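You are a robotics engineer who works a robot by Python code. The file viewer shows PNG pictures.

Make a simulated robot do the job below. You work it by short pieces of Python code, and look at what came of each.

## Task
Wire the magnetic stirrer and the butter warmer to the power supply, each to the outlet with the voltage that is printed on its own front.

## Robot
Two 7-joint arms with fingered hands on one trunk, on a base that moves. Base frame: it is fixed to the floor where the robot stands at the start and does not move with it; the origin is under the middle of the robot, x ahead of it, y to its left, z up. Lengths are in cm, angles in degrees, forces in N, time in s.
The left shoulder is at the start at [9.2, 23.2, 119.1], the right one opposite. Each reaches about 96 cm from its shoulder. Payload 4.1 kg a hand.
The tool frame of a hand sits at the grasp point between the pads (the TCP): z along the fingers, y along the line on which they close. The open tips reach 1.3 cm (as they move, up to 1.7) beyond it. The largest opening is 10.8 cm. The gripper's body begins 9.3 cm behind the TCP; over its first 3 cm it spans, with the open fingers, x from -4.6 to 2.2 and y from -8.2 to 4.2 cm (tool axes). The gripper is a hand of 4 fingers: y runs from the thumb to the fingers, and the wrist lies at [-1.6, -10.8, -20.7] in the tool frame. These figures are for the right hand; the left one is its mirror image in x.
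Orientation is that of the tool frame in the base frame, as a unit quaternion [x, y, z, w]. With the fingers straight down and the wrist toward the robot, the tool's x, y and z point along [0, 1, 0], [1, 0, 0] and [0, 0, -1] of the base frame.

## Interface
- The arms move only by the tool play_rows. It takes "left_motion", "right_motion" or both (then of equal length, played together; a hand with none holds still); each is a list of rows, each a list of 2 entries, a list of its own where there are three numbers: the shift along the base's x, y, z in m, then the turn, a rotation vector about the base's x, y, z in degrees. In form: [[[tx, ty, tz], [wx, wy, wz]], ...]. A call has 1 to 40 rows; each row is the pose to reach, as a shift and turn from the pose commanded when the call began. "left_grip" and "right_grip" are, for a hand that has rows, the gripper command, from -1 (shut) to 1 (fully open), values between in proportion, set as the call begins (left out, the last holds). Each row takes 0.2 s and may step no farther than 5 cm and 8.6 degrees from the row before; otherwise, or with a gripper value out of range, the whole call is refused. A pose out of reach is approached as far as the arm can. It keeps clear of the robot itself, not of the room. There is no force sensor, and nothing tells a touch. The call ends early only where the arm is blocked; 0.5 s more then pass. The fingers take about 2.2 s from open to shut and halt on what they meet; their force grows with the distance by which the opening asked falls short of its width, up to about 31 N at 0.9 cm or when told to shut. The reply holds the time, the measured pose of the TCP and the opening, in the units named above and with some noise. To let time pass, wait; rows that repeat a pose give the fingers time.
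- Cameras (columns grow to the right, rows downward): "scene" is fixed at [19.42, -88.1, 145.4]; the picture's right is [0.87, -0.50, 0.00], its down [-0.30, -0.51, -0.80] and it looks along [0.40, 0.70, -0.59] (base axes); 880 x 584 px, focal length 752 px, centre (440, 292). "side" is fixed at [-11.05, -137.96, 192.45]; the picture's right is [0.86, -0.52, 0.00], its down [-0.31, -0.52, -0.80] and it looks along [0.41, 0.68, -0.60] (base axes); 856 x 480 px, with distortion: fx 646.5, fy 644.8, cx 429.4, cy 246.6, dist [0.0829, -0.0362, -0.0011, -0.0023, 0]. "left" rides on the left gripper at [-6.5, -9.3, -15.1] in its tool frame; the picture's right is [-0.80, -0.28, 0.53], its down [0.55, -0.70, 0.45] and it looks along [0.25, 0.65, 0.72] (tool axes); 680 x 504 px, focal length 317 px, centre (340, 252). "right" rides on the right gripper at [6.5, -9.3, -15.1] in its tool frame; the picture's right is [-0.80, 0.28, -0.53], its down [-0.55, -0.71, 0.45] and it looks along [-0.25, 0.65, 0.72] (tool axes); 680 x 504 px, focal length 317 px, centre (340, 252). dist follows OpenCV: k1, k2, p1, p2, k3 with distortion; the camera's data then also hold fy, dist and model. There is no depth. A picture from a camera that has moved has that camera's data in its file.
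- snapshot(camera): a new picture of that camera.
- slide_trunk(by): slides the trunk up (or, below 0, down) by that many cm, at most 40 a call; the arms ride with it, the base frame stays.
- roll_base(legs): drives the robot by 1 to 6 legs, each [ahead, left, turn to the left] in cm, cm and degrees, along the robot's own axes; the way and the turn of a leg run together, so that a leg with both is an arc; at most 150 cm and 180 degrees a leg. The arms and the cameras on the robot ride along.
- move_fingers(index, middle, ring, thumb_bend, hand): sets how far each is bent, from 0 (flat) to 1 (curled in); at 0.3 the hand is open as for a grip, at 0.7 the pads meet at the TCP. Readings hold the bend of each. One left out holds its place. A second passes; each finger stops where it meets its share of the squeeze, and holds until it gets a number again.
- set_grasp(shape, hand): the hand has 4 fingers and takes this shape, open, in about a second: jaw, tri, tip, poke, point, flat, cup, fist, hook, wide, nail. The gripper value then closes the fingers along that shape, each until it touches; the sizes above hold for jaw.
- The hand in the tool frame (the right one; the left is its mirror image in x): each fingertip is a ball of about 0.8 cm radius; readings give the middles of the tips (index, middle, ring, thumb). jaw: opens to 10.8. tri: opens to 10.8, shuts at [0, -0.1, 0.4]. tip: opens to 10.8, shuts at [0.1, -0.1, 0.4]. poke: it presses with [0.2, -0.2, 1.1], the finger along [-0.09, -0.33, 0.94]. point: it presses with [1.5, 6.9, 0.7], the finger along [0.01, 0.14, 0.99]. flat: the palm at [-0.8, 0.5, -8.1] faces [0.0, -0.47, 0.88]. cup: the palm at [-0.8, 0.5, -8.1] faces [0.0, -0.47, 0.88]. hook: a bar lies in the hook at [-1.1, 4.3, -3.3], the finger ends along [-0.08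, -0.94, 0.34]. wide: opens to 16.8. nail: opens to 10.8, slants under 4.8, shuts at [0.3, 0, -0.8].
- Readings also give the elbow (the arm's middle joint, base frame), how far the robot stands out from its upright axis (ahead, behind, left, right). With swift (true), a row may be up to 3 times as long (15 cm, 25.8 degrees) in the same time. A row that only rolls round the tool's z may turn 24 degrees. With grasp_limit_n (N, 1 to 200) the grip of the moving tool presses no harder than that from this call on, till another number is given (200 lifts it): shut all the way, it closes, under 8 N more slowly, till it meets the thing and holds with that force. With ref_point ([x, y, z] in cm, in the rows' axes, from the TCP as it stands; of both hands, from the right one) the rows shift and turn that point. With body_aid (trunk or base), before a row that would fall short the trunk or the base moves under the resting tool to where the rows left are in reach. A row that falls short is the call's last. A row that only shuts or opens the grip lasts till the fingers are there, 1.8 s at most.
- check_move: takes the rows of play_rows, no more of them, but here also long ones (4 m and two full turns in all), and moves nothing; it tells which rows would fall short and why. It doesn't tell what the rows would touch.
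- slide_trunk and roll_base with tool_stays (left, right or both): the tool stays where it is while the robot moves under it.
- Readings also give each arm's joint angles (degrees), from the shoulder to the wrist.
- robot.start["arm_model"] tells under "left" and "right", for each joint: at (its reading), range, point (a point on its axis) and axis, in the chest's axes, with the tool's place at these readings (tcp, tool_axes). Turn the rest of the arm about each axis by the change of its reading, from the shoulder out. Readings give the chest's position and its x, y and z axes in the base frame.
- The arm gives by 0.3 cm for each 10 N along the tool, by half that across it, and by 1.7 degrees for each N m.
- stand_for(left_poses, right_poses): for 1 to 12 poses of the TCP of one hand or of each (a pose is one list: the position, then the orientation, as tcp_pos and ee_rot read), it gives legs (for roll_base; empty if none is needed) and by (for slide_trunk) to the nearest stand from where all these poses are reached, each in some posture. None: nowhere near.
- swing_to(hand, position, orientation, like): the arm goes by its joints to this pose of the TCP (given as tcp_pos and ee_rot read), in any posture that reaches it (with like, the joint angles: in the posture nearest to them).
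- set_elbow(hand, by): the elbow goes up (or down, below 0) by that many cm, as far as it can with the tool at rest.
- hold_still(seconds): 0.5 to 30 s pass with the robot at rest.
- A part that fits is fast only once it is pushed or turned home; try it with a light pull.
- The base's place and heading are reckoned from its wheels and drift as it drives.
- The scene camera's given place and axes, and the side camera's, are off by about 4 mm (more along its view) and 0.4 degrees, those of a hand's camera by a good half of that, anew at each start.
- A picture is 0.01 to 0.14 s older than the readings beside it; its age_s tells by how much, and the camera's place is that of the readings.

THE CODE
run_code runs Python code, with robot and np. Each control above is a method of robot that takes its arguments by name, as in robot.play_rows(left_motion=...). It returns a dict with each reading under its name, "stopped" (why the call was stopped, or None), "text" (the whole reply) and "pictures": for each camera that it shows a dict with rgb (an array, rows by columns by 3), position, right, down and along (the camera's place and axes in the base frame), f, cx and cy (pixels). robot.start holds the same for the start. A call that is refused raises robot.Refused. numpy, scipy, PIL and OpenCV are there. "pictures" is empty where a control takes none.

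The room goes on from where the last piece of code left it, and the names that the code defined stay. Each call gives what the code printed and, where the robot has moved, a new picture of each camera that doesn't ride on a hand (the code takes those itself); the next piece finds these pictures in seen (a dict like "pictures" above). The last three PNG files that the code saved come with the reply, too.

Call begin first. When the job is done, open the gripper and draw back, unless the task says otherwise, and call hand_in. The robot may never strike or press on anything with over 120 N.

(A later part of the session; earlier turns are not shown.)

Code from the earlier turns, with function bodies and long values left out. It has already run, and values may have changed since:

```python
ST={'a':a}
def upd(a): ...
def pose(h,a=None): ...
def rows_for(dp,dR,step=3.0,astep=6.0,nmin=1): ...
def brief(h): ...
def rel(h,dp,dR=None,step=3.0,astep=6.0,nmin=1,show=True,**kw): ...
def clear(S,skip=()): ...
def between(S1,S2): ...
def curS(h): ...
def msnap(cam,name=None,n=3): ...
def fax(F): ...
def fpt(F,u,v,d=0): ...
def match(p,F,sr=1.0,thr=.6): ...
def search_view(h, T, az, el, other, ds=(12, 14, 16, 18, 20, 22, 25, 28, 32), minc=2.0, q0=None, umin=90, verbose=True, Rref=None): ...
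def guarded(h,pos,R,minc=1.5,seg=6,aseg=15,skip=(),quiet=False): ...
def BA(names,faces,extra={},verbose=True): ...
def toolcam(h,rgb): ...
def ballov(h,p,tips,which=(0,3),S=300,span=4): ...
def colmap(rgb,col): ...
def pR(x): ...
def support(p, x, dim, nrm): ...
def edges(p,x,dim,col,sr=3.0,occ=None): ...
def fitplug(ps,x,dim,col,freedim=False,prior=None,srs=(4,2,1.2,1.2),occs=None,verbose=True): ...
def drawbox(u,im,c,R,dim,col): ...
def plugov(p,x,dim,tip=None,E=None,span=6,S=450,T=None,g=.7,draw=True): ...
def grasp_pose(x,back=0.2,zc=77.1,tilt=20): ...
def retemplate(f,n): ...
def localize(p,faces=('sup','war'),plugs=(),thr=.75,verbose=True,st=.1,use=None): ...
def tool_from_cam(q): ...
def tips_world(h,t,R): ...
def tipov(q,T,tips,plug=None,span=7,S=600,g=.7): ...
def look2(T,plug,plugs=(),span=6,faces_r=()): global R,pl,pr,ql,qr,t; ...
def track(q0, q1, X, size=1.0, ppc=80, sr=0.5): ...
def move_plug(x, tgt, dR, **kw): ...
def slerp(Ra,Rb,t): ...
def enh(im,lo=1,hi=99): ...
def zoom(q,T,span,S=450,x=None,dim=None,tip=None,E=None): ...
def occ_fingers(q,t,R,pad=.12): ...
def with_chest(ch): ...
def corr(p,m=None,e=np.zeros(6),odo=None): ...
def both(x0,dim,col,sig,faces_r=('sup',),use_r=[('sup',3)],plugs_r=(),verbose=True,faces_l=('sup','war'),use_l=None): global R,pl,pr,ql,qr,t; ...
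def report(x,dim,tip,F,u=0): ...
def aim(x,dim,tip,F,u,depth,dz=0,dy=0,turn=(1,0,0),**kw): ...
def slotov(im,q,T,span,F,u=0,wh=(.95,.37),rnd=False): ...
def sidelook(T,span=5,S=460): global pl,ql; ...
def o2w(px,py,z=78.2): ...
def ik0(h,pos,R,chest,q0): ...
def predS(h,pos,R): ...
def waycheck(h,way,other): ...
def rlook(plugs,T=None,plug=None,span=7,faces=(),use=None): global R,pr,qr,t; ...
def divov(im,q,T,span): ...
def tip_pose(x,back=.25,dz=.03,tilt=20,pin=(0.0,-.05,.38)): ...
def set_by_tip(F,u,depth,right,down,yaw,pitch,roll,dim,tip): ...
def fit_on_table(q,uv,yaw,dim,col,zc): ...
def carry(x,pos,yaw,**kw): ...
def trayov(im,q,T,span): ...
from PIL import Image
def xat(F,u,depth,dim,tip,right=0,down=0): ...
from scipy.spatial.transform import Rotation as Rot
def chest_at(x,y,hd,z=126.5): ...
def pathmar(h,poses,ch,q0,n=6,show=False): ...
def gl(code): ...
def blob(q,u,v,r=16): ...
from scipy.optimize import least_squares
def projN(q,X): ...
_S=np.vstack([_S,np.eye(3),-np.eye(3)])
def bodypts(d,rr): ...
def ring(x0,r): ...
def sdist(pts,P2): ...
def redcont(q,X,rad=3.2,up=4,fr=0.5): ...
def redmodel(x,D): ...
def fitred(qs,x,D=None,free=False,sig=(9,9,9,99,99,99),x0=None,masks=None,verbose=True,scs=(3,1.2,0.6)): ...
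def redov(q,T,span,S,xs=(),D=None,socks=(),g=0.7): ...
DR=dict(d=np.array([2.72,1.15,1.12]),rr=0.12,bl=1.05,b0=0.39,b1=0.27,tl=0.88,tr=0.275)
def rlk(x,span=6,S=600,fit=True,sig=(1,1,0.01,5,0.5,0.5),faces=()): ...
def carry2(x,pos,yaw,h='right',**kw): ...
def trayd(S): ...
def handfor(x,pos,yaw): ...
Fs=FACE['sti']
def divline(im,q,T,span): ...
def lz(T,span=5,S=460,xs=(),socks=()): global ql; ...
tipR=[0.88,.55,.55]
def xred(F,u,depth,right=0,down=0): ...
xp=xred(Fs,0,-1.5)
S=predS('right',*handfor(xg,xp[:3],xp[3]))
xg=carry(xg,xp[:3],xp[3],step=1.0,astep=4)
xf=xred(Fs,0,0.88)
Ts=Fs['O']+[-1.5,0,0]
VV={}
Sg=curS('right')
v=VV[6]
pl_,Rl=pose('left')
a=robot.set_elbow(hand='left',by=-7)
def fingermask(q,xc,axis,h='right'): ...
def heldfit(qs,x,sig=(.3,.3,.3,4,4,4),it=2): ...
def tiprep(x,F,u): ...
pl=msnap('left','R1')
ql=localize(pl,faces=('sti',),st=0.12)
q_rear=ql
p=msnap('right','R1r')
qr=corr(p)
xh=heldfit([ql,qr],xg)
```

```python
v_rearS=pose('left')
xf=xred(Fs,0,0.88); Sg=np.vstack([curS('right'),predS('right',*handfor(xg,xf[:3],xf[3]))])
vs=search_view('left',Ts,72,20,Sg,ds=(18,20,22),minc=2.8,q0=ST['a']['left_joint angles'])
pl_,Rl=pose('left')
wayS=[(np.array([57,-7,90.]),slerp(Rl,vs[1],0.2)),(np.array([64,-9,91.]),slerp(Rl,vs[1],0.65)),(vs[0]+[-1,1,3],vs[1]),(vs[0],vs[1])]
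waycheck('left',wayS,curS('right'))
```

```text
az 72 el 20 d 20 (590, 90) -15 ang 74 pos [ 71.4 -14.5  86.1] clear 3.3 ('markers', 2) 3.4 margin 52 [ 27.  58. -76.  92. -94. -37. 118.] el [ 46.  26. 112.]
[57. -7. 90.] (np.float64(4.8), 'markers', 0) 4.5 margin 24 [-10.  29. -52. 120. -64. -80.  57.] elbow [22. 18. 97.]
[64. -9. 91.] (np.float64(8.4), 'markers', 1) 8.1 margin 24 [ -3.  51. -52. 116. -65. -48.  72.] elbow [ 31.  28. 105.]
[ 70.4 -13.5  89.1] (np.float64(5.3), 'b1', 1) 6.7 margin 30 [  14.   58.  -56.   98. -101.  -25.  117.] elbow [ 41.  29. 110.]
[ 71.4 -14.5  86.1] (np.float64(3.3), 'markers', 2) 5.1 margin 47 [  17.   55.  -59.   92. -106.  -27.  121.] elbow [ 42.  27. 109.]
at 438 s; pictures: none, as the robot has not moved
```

```python
for p_,R_ in wayS: guarded('left',p_,R_,quiet=True)
brief('left')
def heldfit(qs,x,sig=(.4,.4,.4,6,6,6),verbose=True,scs=(2.5,1.2,0.7)):
    x0=np.array(x,float); x=x0.copy(); Call=[redcont(q,x[:3]) for q in qs]
    for sc in scs:
        Cs=[]
        for q,C in zip(qs,Call):
            e0,e1=projN(q,[x[:3],x[:3]-pR(x)[:,0]*(DR['d'][0]/2+DR['bl']-0.15)]); dv=(e1-e0)/np.linalg.norm(e1-e0)
            Cs.append(C[(C-e1)@dv<0])
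        def dd(v):
            A,B=redmodel(v,DR)
            return np.concatenate([np.minimum(sdist(C,projN(q,A)),sdist(C,projN(q,B))) for q,C in zip(qs,Cs)])
        def f(v):
            r=dd(v); r=np.where(r>0,np.sqrt(2*(np.sqrt(1+r*r)-1)),r/np.sqrt(1+(r/sc)**2*3))
            return np.r_[r*0.6,(v-x0)/np.array(sig)]
        x=least_squares(f,x,x_scale=[.1]*3+[3]*3,jac='3-point',max_nfev=40).x
    r=dd(x)
    if verbose: print('x',np.round(x,2),'inl',(abs(r)<0.8).sum(),'out',(r>0.8).sum(),'/',len(r))
    return x
pl=msnap('left','S1'); ql=localize(pl,faces=('sti',),st=0.12); q_side=ql
xh=heldfit([q_rear,q_side],xh); tiprep(xh,Fs,0)
Image.fromarray(np.hstack([redov(q_rear,Ts-[1,0,0],6,700,[xh],socks=[(Fs,0)]),redov(q_side,Ts-[1.5,0,0],8,700,[xh],socks=[(Fs,0)])])).save('a.png')
```

```text
left t 448.7 [ 71.49 -14.46  86.05] q [0.865, 0.184, 0.399, 0.243] w 2.16 J [16.8, 55.4, -59.1, 92.3, -105.6, -27.3, 121.3] el [41.99, 26.59, 109.46] stop None
left e [-0.029 -0.053 -0.125  0.023  0.012 -0.009] [('sti', 0, 0.95, 0.0), ('sti', 2, 0.98, 0.1), ('sti', 3, 0.92, 0.1)] []
x [ 57.84 -23.82  78.75   2.15  -1.48   1.16] inl 229 out 1 / 370
tip: depth -1.68 right -0.20 down -0.11 | yaw 3.0 pitch -1.5 roll 1.2
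at 449 s; pictures: scene, side, a.png
```

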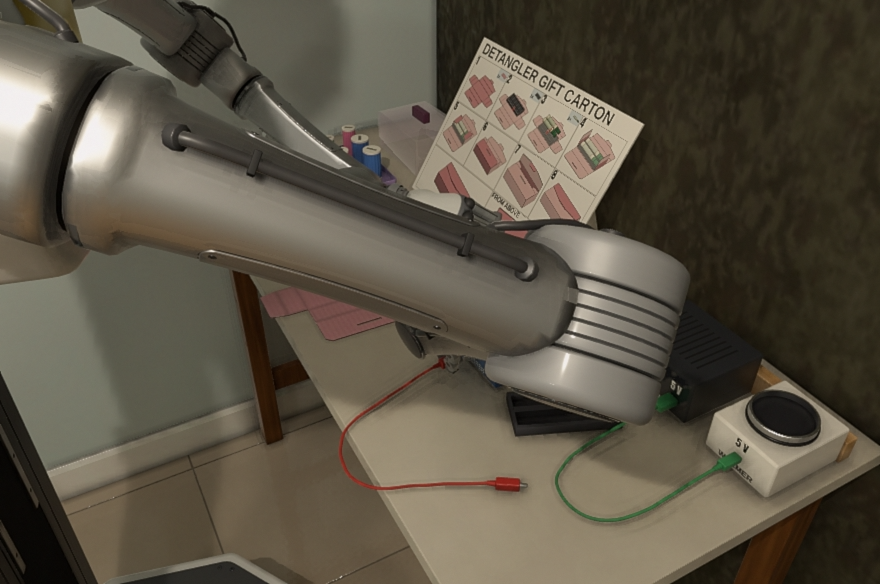

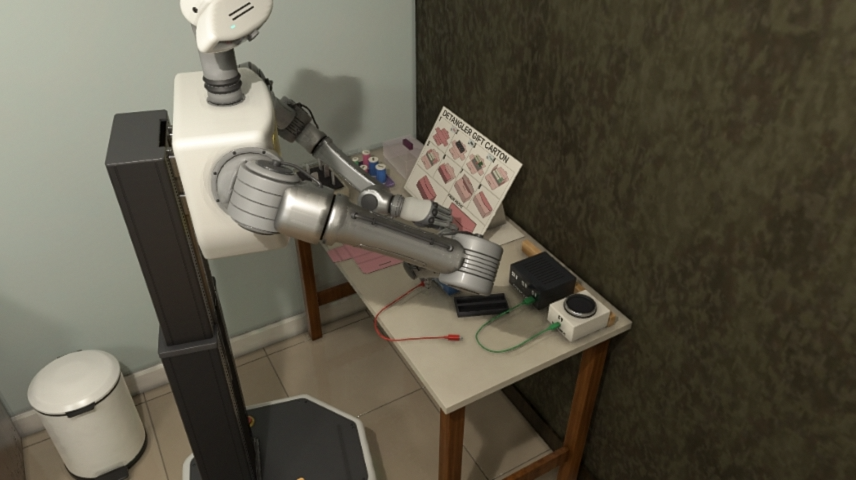

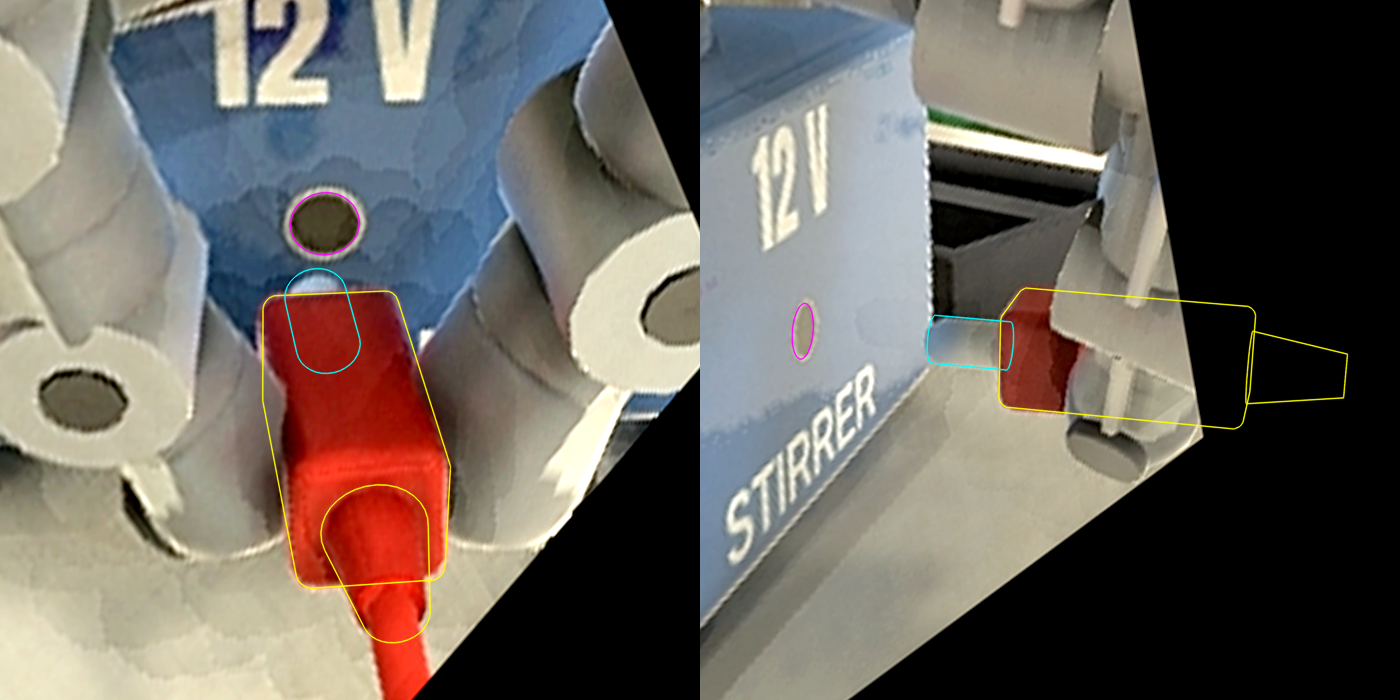

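```python
print(pR(np.array([0,0,0,0,10,0]))[:,0])
def aimred(x,F,u,depth,right=0,down=0,turn=True,**kw):
    xt=xred(F,u,depth,right,down); t_,R_=pose('right')
    a0_=pR(x)[:,0]; a1_=pR(xt)[:,0]
    dR=Rot.from_rotvec(np.cross(a0_,a1_)) if turn else Rot.identity()
    L=DR['d'][0]/2+DR['tl']; tip0=x[:3]+a0_*L; tip1=xt[:3]+a1_*L
    dp=tip1+dR.apply(t_-tip0)-t_
    print('dp',np.round(dp,2),'dR',np.round(dR.as_rotvec(degrees=True),1))
    rel('right',dp,dR,**kw)
    e=(dR*Rot.from_matrix(pR(x))).as_euler('ZYX',degrees=True)
    return np.r_[tip1-dR.apply(a0_)*L,e]
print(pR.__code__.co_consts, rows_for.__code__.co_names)
```

```text
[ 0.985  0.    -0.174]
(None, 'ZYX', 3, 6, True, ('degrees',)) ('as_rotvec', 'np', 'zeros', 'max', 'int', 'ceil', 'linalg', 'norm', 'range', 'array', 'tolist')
at 449 s; pictures: none, as the robot has not moved
```

```python
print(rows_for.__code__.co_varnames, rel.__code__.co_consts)
xh=aimred(xh,Fs,0,-0.5,step=0.4,nmin=4)
Tz=Fs['O']+[-1,0,0]
pl=msnap('left','S2'); ql=localize(pl,faces=('sti',),st=0.12); q_side=ql
Image.fromarray(redov(ql,Tz,5,800,[xh],socks=[(Fs,0)])).save('a.png')
```

```text
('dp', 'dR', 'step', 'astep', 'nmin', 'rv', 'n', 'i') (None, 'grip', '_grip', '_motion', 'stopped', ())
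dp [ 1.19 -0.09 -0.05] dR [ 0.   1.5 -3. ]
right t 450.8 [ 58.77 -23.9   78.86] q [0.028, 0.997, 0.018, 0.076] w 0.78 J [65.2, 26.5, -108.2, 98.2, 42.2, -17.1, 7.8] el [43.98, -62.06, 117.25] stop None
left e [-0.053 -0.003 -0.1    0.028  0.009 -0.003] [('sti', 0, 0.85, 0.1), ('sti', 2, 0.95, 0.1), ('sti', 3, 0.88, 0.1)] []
at 451 s; pictures: scene, side, a.png
```

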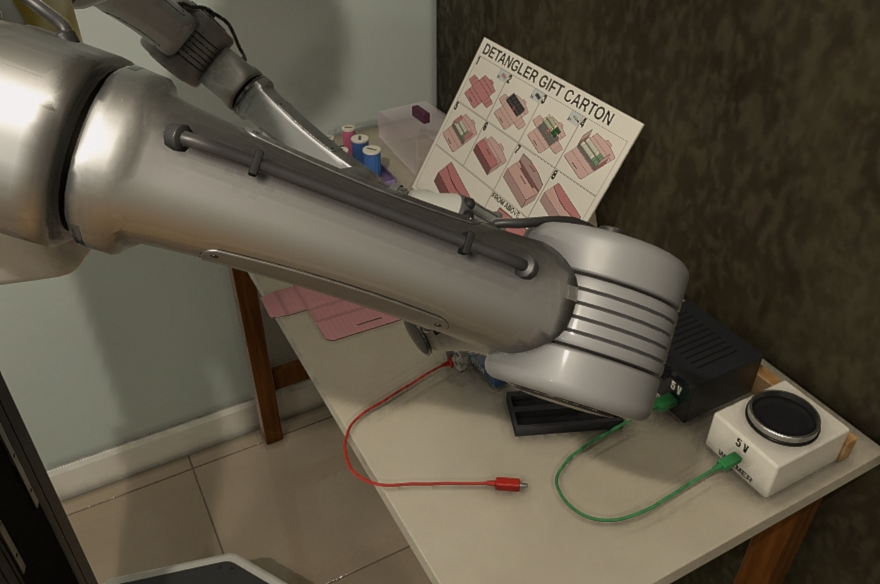

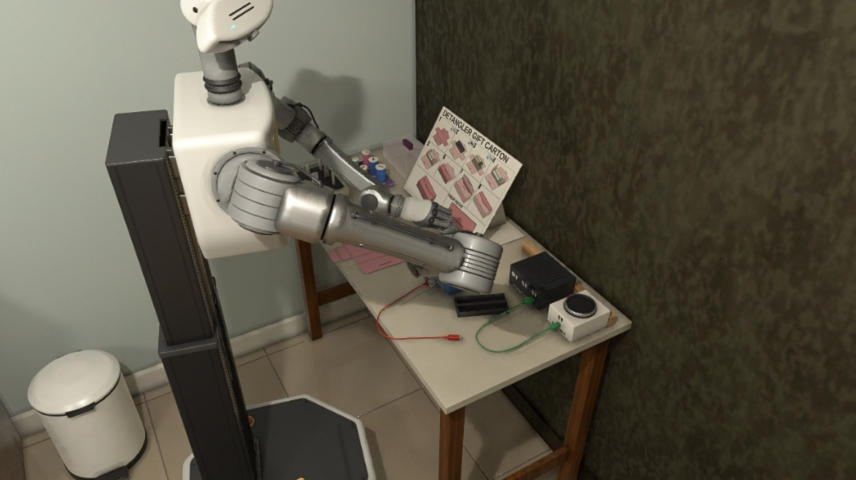

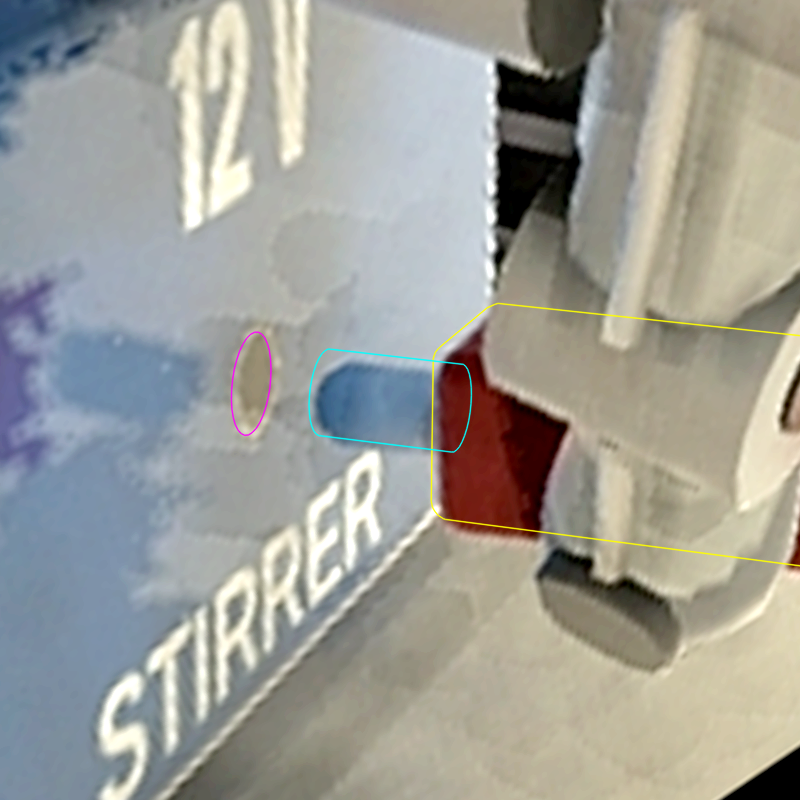

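```python
rel('right',[0,0,0.08],nmin=3)
pl=msnap('left','S3'); q_side=localize(pl,faces=('sti',),st=0.12)
for p_,R_ in wayS[2::-1]: guarded('left',p_,R_,quiet=True)
guarded('left',*v_rearS)
pl=msnap('left','R2'); q_rear=localize(pl,faces=('sti',),st=0.12,thr=0.6)
xh=heldfit([q_rear,q_side],xh,sig=(.2,.2,.2,3,3,3)); tiprep(xh,Fs,0)
Image.fromarray(np.hstack([redov(q_rear,Tz-[.7,0,0],5,700,[xh],socks=[(Fs,0)]),redov(q_side,Tz-[.7,0,0],6,700,[xh],socks=[(Fs,0)])])).save('a.png')
```

```text
right t 452.0 [ 58.75 -23.98  79.16] q [0.028, 0.997, 0.018, 0.076] w 0.82 J [65.2, 26.6, -108.1, 98.4, 42.1, -17.2, 7.9] el [44.33, -62.06, 117.77] stop None
left e [-0.05  -0.018 -0.12   0.031  0.013 -0.005] [('sti', 0, 0.88, 0.0), ('sti', 2, 0.96, 0.1), ('sti', 3, 0.9, 0.1)] []
left t 460.8 [55.48 -9.41 83.43] q [0.623, 0.705, 0.339, -0.023] w 2.16 J [-11.6, 14.7, -48.7, 105.1, -68.8, -86.0, 63.2] el [19.26, 9.57, 94.22] stop None
  min clearance 3.8 now (np.float64(3.8), 'markers', 0) 4.1
left e [-0.044 -0.083 -0.11  -0.002  0.013 -0.009] [('sti', 0, 0.86, 0.0)] []
x [ 58.95 -24.04  78.72   1.15   0.96   0.96] inl 245 out 14 / 441
tip: depth -0.56 right 0.04 down 0.01 | yaw 2.0 pitch 1.0 roll 1.0
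at 461 s; pictures: scene, side, a.png
```

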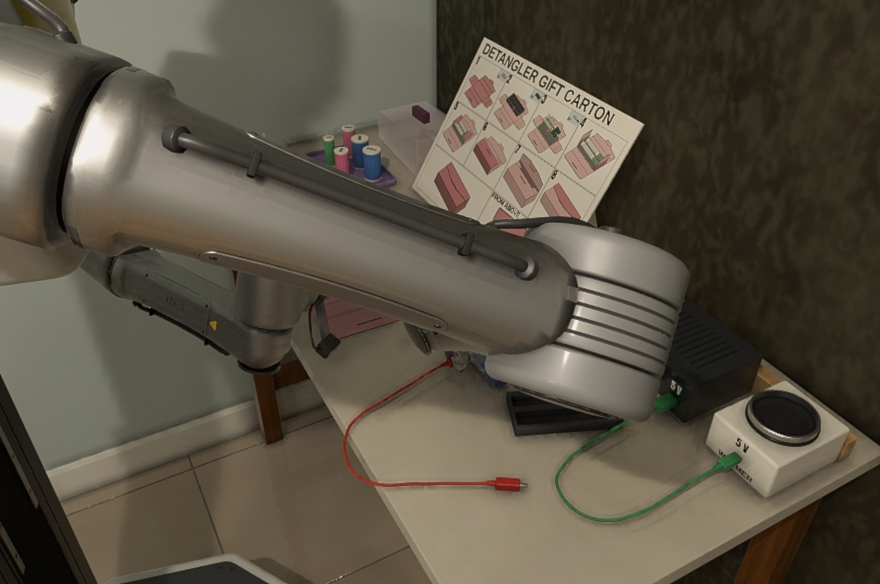

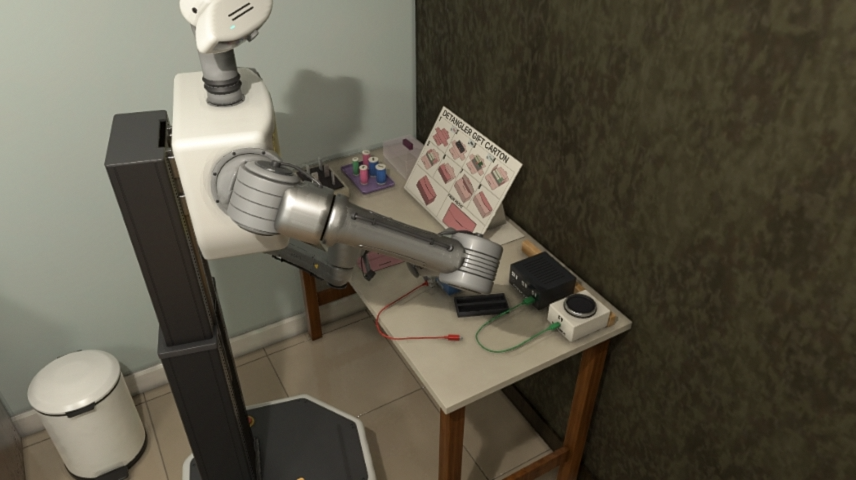

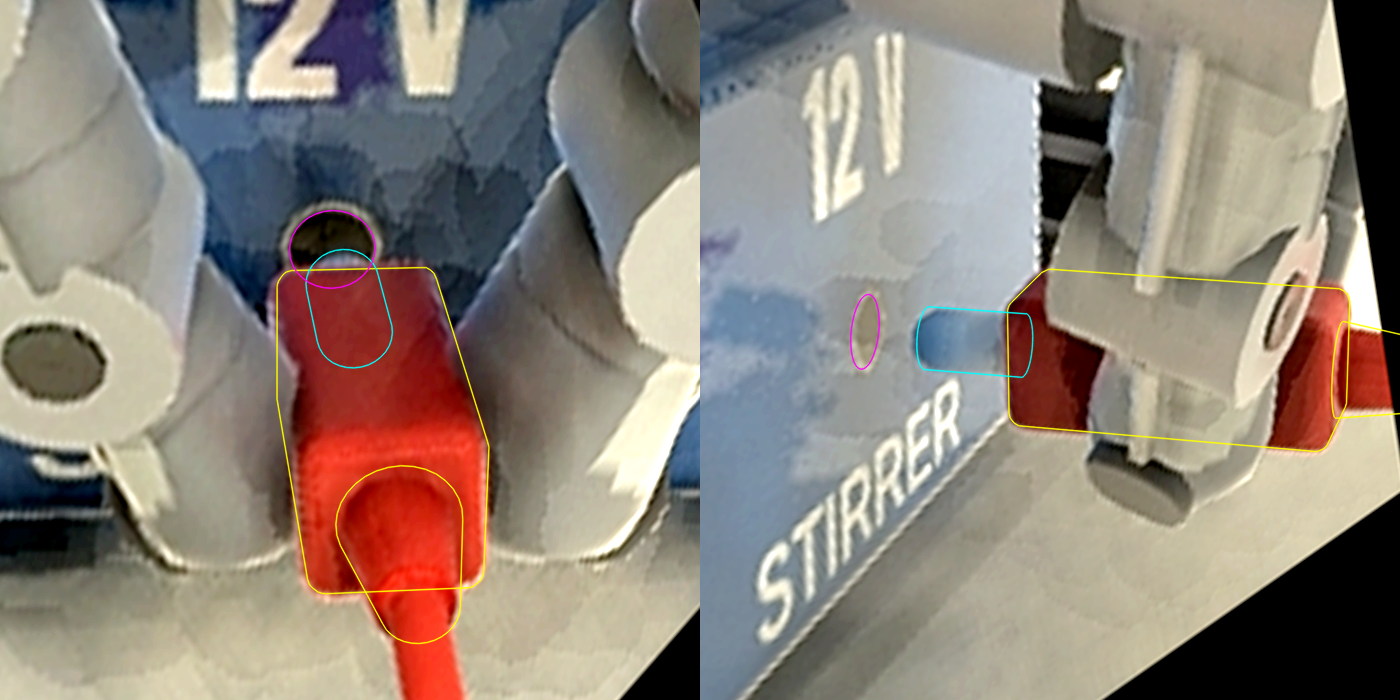

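```python
xh[1]+=0.02
xh=aimred(xh,Fs,0,-0.15,step=0.3,nmin=4)
ql=q_rear
Image.fromarray(lz(Tz-[.4,0,0],4.5,800,[xh],[(Fs,0)])).save('a.png')
```

```text
dp [ 0.41  0.11 -0.03] dR [-0. -1. -2.]
right t 462.2 [ 59.07 -23.96  79.16] q [0.047, 0.995, 0.02, 0.086] w 0.76 J [62.6, 27.0, -105.4, 98.3, 39.1, -19.4, 9.2] el [43.24, -62.5, 115.94] stop None
at 462 s; pictures: scene, side, a.png
```

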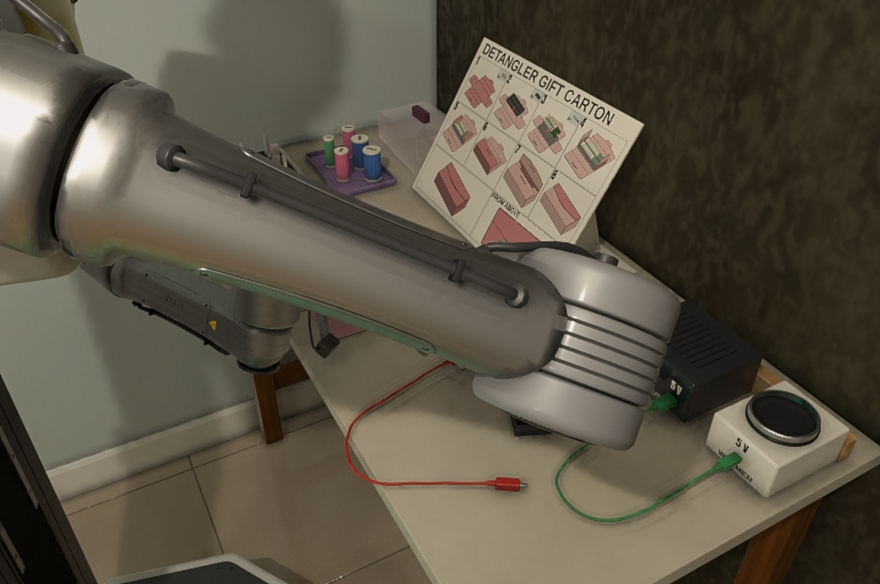

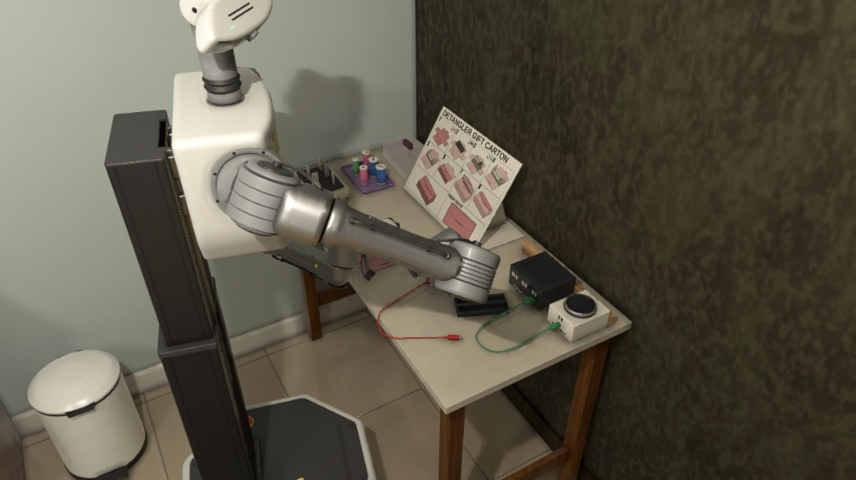

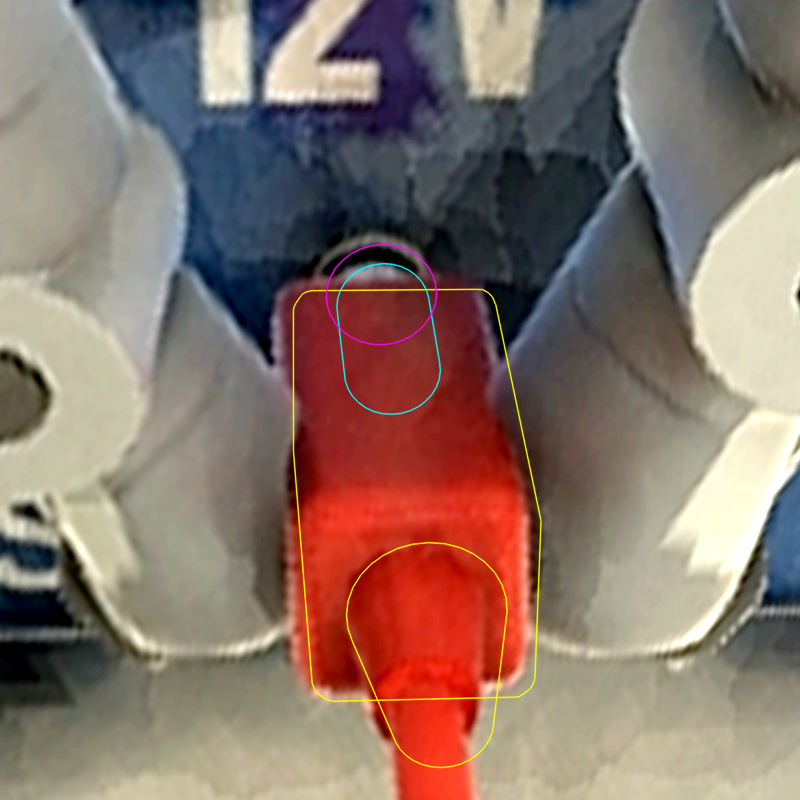

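```python
n_,ex_,ey_=fax(Fs)
rel('right',ex_*0.04,nmin=2)
for p_,R_ in wayS: guarded('left',p_,R_,quiet=True)
pl=msnap('left','S4'); ql=localize(pl,faces=('sti',),st=0.12,thr=0.6); q_side=ql
Tz=Fs['O']+[-0.7,0,0.2]
ims=[redov(ql,Tz,4.5,700,[xh],socks=[(Fs,0)])]
rel('right',n_*0.25,nmin=3); ims.append(lz(Tz,4.5,700))
Image.fromarray(np.hstack(ims)).save('a.png')
```

```text
right t 463.4 [ 59.07 -23.94  79.09] q [0.047, 0.995, 0.02, 0.084] w 0.76 J [62.7, 27.0, -105.6, 98.2, 39.3, -19.2, 9.1] el [43.33, -62.38, 116.43] stop None
left e [ 0.032  0.02  -0.081  0.014 -0.001  0.002] [('sti', 0, 0.88, 0.0), ('sti', 2, 0.98, 0.0), ('sti', 3, 0.79, 0.1)] []
right t 473.3 [ 59.38 -23.9   79.13] q [0.046, 0.995, 0.02, 0.084] w 0.8 J [63.0, 26.9, -105.6, 98.1, 39.5, -19.1, 9.0] el [43.26, -62.36, 116.58] stop None
at 473 s; pictures: scene, side, a.png
```

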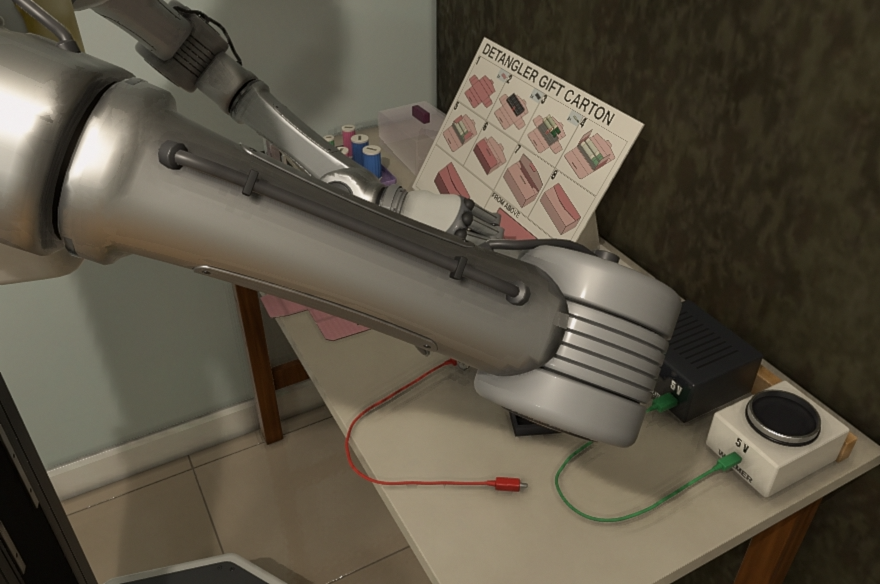

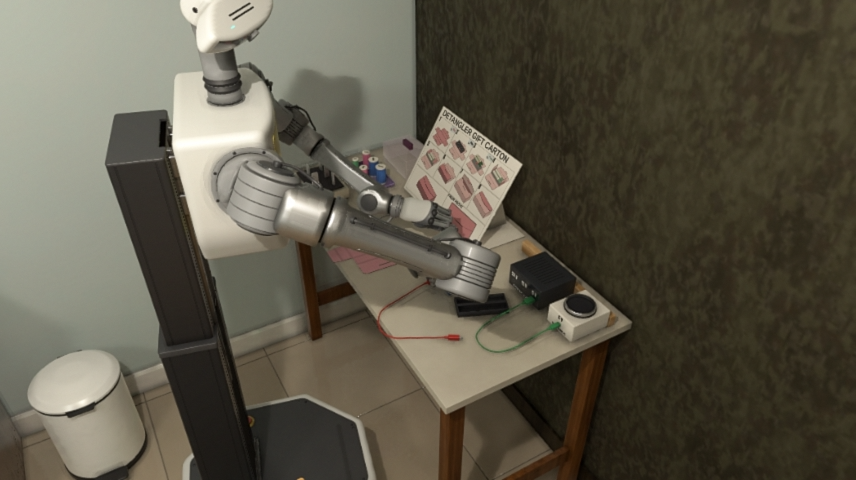

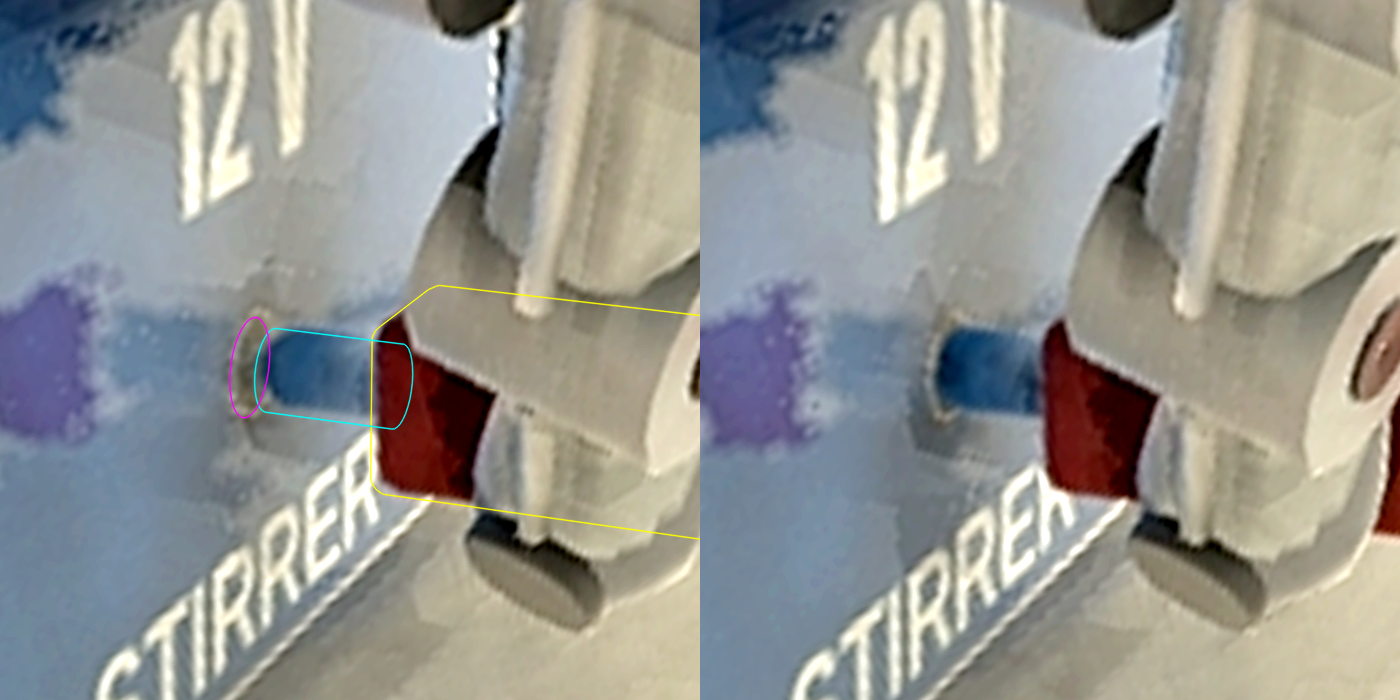

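```python
ims=[]
for s in (0.25,0.25,0.25):
    rel('right',n_*s,nmin=3); ims.append(lz(Tz,4.5,480))
    print([(o[0],round(float(o[3]),2),round(float(o[4]),2)) for o in match(ql,Fs,sr=2.0,thr=0.6)])
Image.fromarray(np.hstack(ims)).save('a.png')
```

```text
right t 474.4 [ 59.5  -23.96  79.06] q [0.047, 0.995, 0.02, 0.085] w 0.8 J [63.2, 26.7, -105.8, 97.7, 39.9, -18.8, 8.9] el [43.7, -62.11, 116.54] stop None
[(0, -0.08, 0.02), (2, -0.07, -0.0), (3, -1.64, 0.0)]
right t 475.5 [ 59.61 -23.81  79.01] q [0.048, 0.995, 0.019, 0.083] w 0.75 J [63.5, 26.4, -106.0, 97.3, 40.5, -18.5, 8.8] el [43.55, -62.1, 116.48] stop None
[(0, -0.04, 0.05), (2, -0.03, 0.04), (3, -1.6, 0.04)]
right t 476.6 [ 59.77 -23.73  79.  ] q [0.047, 0.995, 0.02, 0.083] w 0.75 J [63.8, 26.1, -106.2, 96.8, 41.0, -18.1, 8.6] el [43.75, -61.98, 116.77] stop None
[(2, -0.11, 0.03), (3, -1.67, 0.03)]
at 477 s; pictures: scene, side, a.png
```

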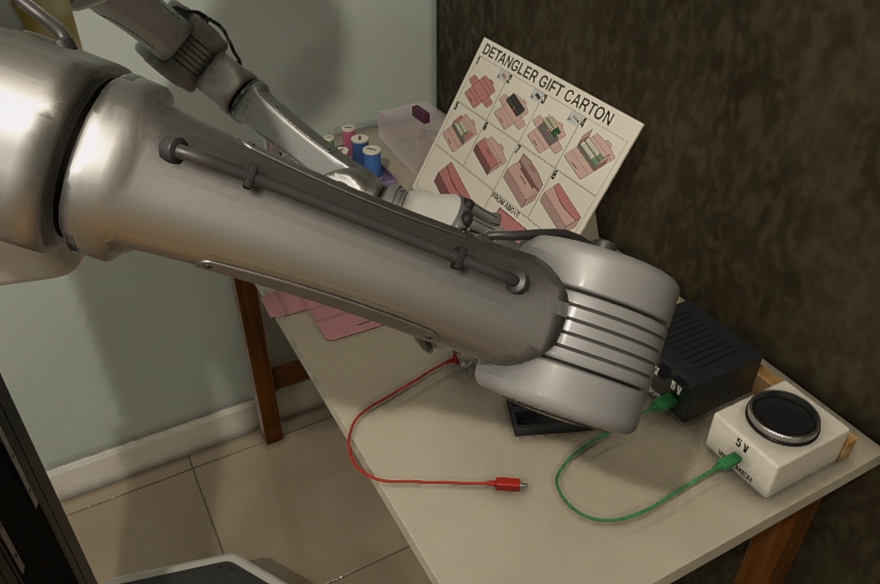

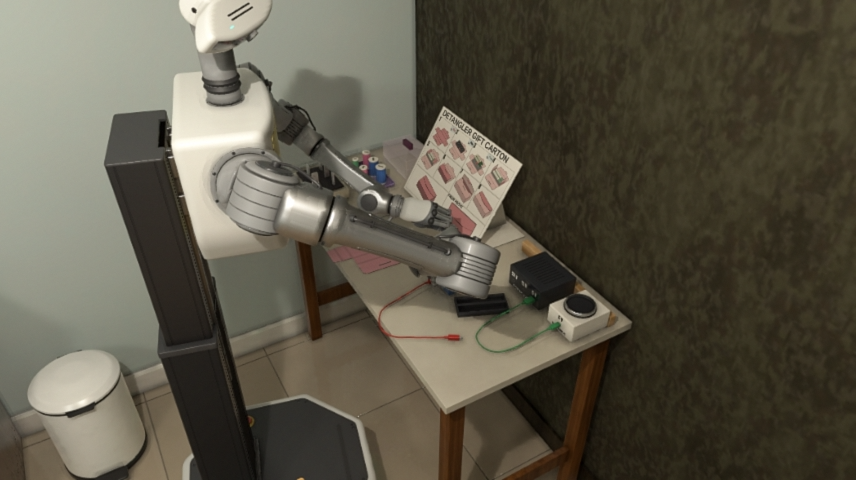

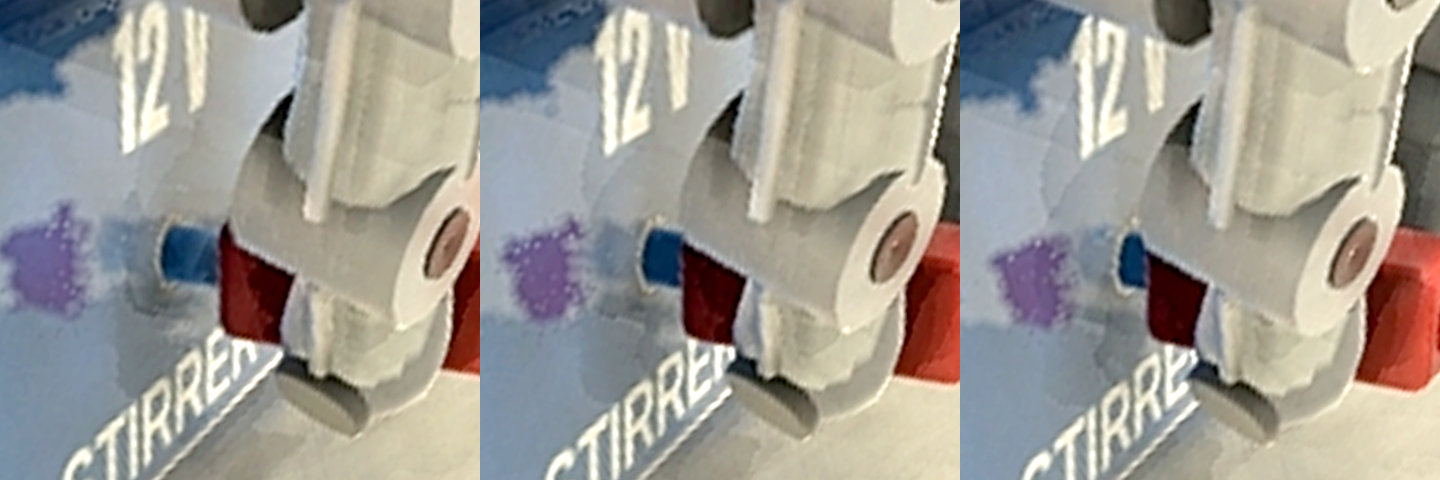

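```python
ims=[]
for s in (0.25,0.25):
    rel('right',n_*s,nmin=3); ims.append(lz(Tz,4.5,650))
    print([(o[0],round(float(o[3]),2),round(float(o[4]),2)) for o in match(ql,Fs,sr=2.0,thr=0.6)])
Image.fromarray(np.hstack(ims)).save('a.png')
```

```text
right t 477.7 [ 59.96 -23.84  78.98] q [0.047, 0.995, 0.02, 0.083] w 0.75 J [64.2, 26.0, -106.5, 96.5, 41.5, -17.7, 8.4] el [44.03, -61.63, 117.02] stop None
[(2, -0.06, 0.05), (3, -1.61, 0.05)]
right t 478.8 [ 60.15 -23.73  79.09] q [0.047, 0.995, 0.02, 0.083] w 0.75 J [64.4, 25.9, -106.7, 96.2, 41.9, -17.4, 8.3] el [43.88, -61.67, 116.84] stop None
[(2, -0.09, 0.03)]
at 479 s; pictures: scene, side, a.png
```

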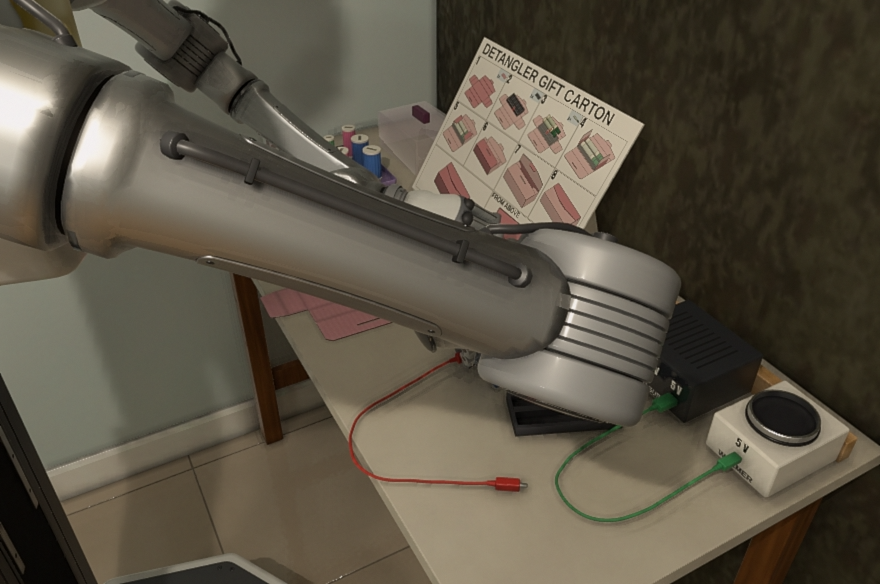

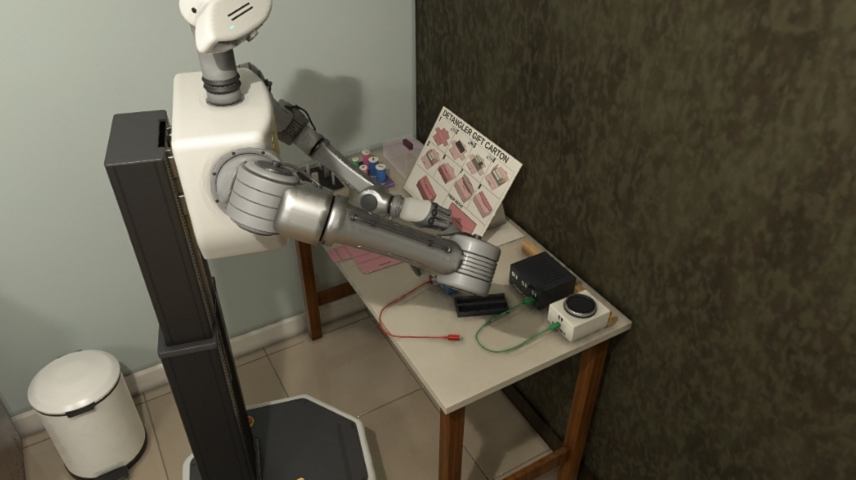

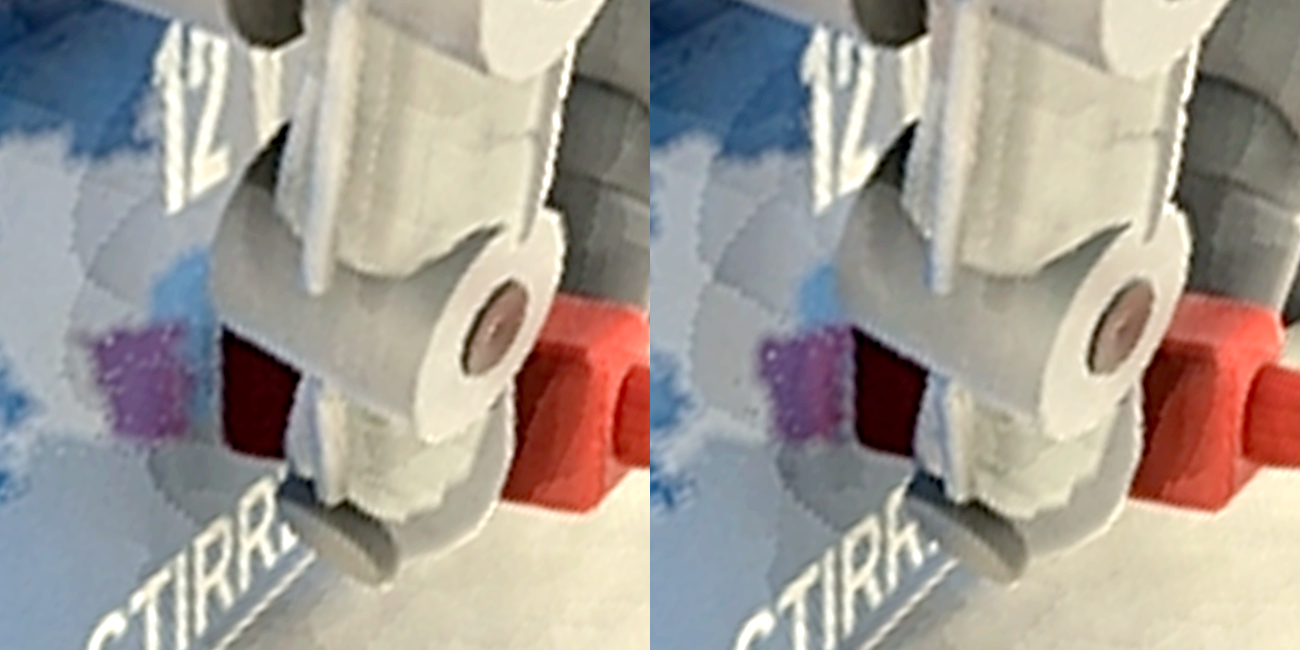

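```python
ims=[]
for s in (0.15,0.15):
    rel('right',n_*s,nmin=3); ims.append(lz(Tz,4.5,650))
    print([(o[0],round(float(o[3]),2),round(float(o[4]),2)) for o in match(ql,Fs,sr=2.0,thr=0.6)])
Image.fromarray(np.hstack(ims)).save('a.png')
```

```text
right t 479.9 [ 60.41 -23.87  79.1 ] q [0.047, 0.995, 0.02, 0.083] w 0.74 J [64.8, 25.7, -106.9, 95.9, 42.5, -17.0, 8.2] el [44.21, -61.67, 117.11] stop None
[(2, -0.47, -0.13)]
right t 481.0 [ 60.62 -23.85  79.  ] q [0.046, 0.995, 0.02, 0.083] w 0.74 J [65.1, 25.6, -107.1, 95.6, 42.8, -16.7, 8.1] el [44.31, -61.16, 117.37] stop None
[(2, -0.85, -0.33)]
at 481 s; pictures: scene, side, a.png
```

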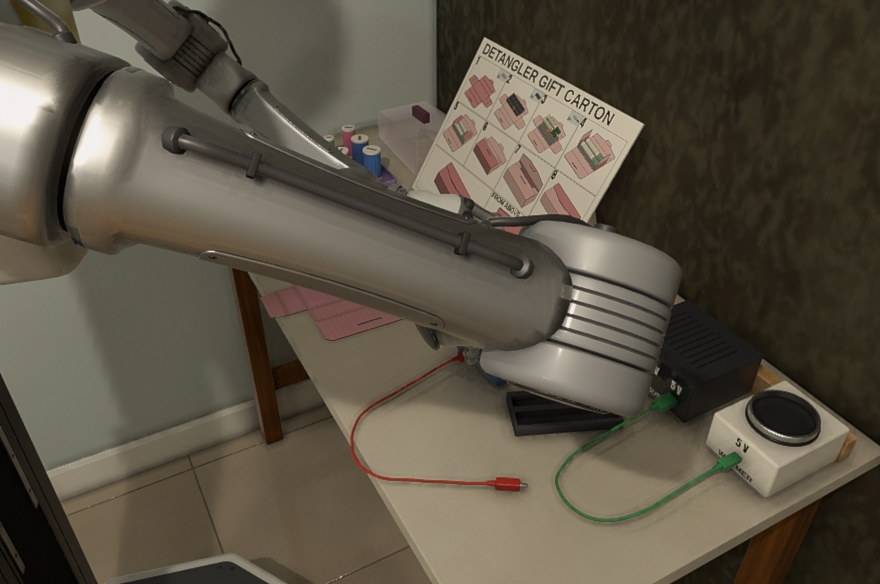

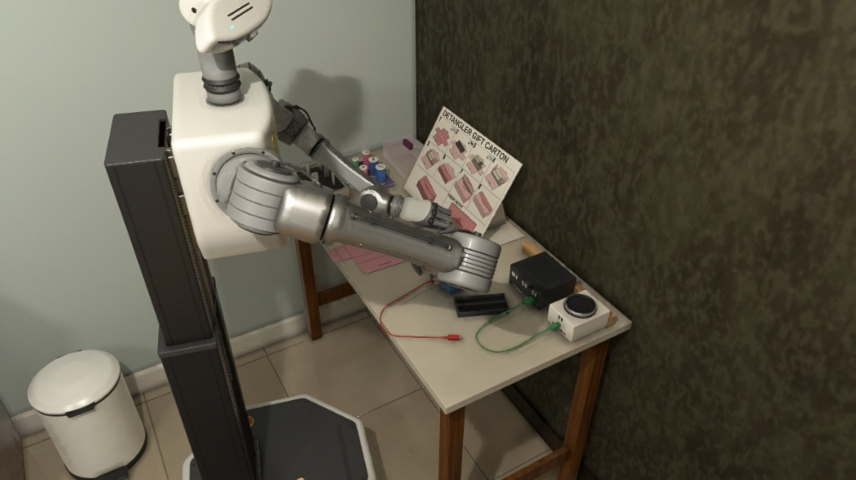

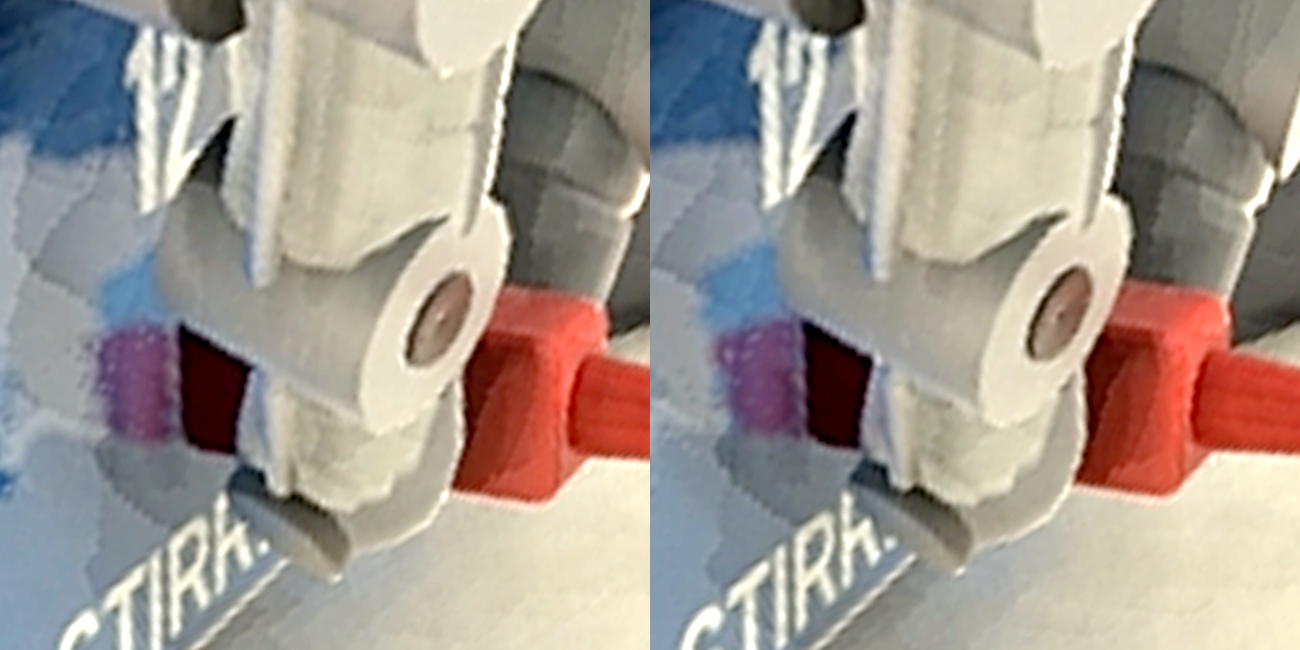

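```python
rel('right',-n_*0.35,nmin=3); ims=[lz(Tz,4.5,650)]
rel('right',[0,0,0],nmin=5,grip=-0.55)
rel('right',[-0.6,0,2.5],step=0.8)
rel('right',[-2,-1,3],step=1.5)
ims.append(lz(Tz,4.5,650))
print([(o[0],round(float(o[3]),2),round(float(o[4]),2)) for o in match(ql,Fs,sr=2.0,thr=0.6)])
Image.fromarray(np.hstack(ims)).save('a.png')
```

```text
right t 482.1 [ 60.57 -23.86  79.01] q [0.046, 0.995, 0.02, 0.084] w 0.79 J [64.6, 25.9, -106.7, 96.0, 42.1, -17.2, 8.2] el [44.0, -61.49, 117.11] stop None
right t 484.3 [ 60.54 -23.96  79.09] q [0.046, 0.995, 0.019, 0.085] w 2.8 J [64.6, 26.0, -106.7, 96.1, 42.0, -17.3, 8.2] el [44.0, -61.49, 117.11] stop None
right t 485.5 [ 59.92 -23.96  81.51] q [0.047, 0.995, 0.019, 0.084] w 2.8 J [65.7, 28.1, -105.3, 100.8, 41.1, -20.0, 9.9] el [43.95, -62.71, 118.38] stop None
right t 486.5 [ 57.98 -24.93  84.56] q [0.047, 0.995, 0.02, 0.085] w 2.8 J [66.1, 32.4, -103.7, 108.4, 38.9, -23.8, 12.0] el [43.04, -65.35, 119.41] stop None
[(0, -0.81, -0.18), (2, -0.78, -0.32)]
at 487 s; pictures: scene, side, a.png
```

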